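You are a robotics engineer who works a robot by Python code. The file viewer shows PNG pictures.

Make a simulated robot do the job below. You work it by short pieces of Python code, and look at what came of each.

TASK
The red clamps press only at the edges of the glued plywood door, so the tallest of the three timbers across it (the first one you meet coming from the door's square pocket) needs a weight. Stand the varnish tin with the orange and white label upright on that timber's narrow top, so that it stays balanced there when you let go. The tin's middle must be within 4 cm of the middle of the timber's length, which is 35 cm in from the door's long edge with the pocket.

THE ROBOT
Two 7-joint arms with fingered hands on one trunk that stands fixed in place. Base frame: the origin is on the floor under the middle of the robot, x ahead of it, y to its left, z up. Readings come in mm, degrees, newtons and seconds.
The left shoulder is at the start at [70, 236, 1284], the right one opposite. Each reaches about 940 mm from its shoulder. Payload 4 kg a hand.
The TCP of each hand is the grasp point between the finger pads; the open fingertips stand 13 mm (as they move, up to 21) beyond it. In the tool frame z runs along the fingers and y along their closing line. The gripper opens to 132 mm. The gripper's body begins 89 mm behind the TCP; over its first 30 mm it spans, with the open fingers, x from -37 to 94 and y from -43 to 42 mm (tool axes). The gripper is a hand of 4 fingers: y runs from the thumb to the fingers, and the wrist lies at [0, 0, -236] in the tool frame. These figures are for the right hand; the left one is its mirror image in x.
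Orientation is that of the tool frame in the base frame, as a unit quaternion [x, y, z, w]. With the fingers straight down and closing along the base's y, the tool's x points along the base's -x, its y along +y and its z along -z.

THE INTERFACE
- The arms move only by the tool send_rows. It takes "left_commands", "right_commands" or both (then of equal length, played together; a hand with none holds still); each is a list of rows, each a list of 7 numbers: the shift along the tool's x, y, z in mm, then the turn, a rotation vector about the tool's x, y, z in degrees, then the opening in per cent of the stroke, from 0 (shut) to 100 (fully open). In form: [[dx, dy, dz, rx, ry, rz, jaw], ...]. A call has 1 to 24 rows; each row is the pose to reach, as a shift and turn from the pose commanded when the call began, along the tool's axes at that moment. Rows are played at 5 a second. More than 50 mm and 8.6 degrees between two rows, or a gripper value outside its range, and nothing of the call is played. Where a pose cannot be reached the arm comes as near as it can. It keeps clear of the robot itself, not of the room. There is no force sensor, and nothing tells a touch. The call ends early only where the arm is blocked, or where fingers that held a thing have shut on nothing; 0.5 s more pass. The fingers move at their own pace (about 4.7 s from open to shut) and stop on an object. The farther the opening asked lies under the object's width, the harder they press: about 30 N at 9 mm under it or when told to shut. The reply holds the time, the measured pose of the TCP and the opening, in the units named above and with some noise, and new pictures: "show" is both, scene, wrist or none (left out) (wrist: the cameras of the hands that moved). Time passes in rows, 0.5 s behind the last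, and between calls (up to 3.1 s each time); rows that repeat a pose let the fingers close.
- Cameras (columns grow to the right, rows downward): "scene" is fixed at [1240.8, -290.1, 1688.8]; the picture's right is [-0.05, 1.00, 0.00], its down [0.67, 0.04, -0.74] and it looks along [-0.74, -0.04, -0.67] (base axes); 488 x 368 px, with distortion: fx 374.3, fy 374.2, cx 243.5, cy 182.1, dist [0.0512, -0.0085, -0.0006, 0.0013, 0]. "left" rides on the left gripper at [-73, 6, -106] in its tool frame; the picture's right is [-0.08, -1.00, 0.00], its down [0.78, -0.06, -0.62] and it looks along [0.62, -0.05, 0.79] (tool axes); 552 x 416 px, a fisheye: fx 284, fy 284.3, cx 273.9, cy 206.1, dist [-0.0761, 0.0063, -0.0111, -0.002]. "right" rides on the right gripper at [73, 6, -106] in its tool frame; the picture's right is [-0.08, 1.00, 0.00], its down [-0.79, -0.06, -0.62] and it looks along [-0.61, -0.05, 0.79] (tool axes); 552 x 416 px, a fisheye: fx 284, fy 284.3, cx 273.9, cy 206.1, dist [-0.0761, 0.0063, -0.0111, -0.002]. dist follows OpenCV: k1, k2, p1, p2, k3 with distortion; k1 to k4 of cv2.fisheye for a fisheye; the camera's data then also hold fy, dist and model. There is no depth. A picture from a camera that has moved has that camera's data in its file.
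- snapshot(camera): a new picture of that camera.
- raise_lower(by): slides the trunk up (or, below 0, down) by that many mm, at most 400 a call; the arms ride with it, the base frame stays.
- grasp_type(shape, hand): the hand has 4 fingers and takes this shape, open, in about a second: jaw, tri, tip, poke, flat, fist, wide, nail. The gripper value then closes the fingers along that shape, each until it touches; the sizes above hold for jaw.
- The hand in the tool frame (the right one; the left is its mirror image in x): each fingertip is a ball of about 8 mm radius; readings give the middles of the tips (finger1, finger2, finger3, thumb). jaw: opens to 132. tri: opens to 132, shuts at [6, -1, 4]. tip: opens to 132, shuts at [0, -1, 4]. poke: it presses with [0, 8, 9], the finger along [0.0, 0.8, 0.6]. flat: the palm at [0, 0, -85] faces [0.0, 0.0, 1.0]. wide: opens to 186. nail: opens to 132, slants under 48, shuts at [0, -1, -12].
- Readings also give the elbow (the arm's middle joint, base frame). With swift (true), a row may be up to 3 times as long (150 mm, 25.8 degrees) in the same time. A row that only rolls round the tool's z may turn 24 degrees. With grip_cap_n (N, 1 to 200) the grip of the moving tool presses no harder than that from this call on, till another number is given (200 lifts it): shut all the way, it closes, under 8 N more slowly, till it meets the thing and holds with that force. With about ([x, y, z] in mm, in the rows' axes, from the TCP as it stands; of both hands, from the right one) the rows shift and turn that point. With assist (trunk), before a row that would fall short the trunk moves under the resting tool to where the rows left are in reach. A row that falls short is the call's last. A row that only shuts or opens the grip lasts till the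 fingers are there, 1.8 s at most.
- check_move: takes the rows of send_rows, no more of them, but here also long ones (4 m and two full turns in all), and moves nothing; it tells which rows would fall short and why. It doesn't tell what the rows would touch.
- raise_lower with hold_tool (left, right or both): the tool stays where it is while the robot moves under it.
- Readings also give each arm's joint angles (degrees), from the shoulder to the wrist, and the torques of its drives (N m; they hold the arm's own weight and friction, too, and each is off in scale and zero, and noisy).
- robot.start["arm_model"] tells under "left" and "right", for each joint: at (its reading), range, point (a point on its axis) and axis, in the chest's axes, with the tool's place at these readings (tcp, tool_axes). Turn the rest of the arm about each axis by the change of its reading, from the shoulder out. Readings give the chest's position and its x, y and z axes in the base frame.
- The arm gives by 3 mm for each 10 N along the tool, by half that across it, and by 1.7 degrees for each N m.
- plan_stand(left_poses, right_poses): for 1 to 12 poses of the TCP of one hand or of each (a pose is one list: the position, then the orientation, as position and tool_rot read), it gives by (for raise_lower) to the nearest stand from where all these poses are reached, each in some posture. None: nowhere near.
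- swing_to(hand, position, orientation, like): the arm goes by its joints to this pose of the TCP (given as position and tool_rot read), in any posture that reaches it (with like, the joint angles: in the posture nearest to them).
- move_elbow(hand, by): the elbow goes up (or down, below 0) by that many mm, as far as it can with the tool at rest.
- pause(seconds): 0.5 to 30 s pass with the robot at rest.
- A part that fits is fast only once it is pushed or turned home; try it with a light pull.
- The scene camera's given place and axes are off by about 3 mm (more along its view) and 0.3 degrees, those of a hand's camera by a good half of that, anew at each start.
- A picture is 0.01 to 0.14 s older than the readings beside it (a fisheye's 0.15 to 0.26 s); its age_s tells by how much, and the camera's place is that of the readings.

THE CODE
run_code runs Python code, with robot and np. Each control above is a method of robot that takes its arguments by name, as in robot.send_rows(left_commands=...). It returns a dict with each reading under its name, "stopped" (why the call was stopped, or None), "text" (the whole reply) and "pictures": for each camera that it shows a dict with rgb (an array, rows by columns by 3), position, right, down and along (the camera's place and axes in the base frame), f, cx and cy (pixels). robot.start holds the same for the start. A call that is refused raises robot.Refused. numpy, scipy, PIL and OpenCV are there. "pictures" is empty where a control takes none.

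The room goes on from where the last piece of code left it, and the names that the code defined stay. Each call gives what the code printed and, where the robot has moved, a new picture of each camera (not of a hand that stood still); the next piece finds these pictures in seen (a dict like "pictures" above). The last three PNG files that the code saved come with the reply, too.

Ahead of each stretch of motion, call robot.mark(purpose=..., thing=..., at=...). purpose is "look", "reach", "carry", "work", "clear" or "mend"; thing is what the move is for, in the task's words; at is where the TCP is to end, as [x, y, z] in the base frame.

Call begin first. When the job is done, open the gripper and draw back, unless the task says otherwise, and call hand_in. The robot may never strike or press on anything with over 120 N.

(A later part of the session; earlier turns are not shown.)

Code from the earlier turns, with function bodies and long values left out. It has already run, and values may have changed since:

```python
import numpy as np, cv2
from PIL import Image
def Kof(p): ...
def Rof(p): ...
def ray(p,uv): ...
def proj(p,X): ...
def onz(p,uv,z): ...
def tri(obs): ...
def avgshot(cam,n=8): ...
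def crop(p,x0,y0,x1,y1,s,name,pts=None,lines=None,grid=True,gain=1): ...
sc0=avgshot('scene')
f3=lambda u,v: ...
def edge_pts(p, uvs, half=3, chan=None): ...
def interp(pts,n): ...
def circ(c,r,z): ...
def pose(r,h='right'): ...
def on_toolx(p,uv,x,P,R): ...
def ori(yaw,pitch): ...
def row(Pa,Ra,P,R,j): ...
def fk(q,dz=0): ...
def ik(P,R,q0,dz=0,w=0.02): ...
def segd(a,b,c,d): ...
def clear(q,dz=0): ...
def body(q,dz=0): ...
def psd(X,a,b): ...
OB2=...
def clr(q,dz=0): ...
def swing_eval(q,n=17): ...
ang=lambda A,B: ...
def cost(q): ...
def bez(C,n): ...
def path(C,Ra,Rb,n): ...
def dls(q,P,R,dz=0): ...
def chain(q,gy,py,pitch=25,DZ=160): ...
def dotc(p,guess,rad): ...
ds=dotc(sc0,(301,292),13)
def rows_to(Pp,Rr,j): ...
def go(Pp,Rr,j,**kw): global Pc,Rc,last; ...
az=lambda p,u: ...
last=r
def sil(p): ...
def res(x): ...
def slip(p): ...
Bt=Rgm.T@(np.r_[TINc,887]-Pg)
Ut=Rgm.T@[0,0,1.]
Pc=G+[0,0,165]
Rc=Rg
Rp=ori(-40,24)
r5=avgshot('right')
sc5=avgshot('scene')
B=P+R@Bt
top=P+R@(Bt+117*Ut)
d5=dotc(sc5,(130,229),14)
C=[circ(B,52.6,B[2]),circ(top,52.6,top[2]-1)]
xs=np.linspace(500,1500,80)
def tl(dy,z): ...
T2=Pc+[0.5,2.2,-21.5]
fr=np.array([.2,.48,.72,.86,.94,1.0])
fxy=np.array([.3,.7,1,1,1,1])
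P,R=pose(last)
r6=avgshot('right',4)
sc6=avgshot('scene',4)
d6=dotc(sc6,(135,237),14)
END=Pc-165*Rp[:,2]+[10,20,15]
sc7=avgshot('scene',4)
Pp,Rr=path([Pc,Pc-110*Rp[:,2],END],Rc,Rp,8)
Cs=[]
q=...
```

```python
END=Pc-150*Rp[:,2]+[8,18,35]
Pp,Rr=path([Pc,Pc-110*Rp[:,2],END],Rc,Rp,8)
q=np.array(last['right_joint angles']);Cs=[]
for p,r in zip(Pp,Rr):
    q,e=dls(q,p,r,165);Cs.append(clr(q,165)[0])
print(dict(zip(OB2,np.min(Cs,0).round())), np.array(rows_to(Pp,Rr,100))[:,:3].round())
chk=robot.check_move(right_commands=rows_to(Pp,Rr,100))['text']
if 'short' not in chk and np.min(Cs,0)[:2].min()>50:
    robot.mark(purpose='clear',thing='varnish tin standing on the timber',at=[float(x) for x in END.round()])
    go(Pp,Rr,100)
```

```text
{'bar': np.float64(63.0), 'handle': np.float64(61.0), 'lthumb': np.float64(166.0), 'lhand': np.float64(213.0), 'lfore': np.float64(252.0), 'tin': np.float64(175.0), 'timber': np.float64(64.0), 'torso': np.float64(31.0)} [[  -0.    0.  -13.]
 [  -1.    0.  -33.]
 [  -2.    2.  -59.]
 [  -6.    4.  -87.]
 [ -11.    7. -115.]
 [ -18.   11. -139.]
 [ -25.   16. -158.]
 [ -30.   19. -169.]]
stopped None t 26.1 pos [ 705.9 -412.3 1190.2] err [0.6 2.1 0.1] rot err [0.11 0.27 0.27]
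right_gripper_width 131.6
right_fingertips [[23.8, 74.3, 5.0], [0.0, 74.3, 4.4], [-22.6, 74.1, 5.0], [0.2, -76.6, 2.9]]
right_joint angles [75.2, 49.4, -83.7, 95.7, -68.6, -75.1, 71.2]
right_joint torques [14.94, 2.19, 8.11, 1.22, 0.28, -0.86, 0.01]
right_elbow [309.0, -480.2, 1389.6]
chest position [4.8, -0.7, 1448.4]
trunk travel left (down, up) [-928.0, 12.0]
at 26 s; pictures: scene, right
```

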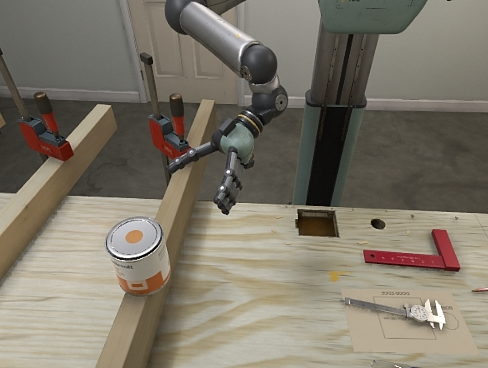

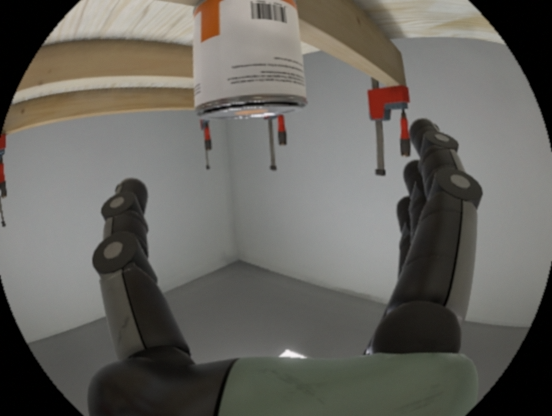

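```python
sc8=avgshot('scene'); d8=dotc(sc8,(135,237),14); X=onz(sc8,d8,1138.5)
edge=onz(sc0,[f3(480,597),f3(600,602)],887)[:,0].mean()
print(d6,d8,'tin',X.round(1),'from door edge',round(X[0]-edge,1),'off centre line',round(X[1]-(-523.0-0.06*(X[0]-800)),1))
df=np.abs(sc8['rgb']-sc0['rgb']); Image.fromarray(np.clip(df*4,0,255).astype(np.uint8)).resize((976,736)).save('a.png')
crop(sc8,70,170,230,340,5,'b.png',grid=False)
```

```text
[133.88609524 236.2515671 ] [133.75402709 236.20980705] tin [ 798.3 -521.  1138.5] from door edge 350.0 off centre line 1.9
at 26 s; pictures: a.png, b.png
```

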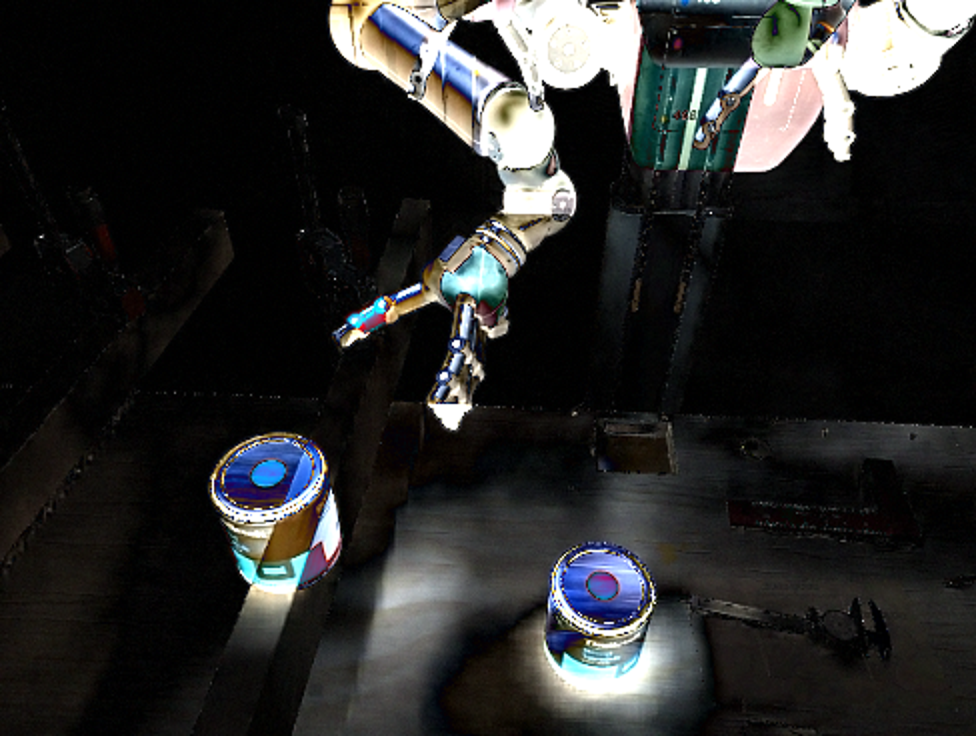

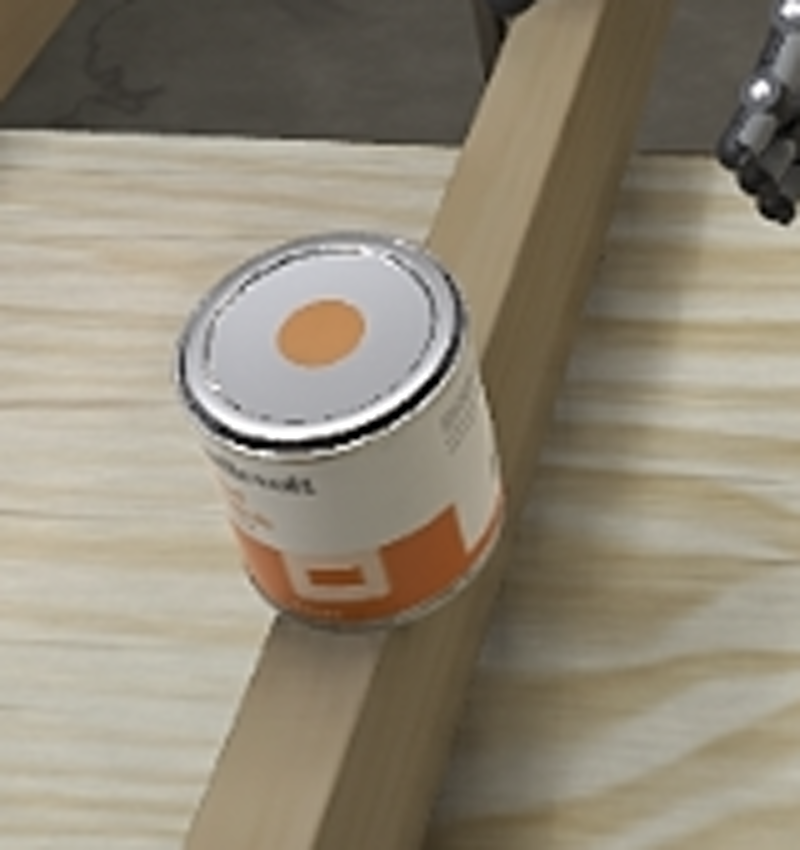

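Request:
hand_in()

```text
Handed in.
```

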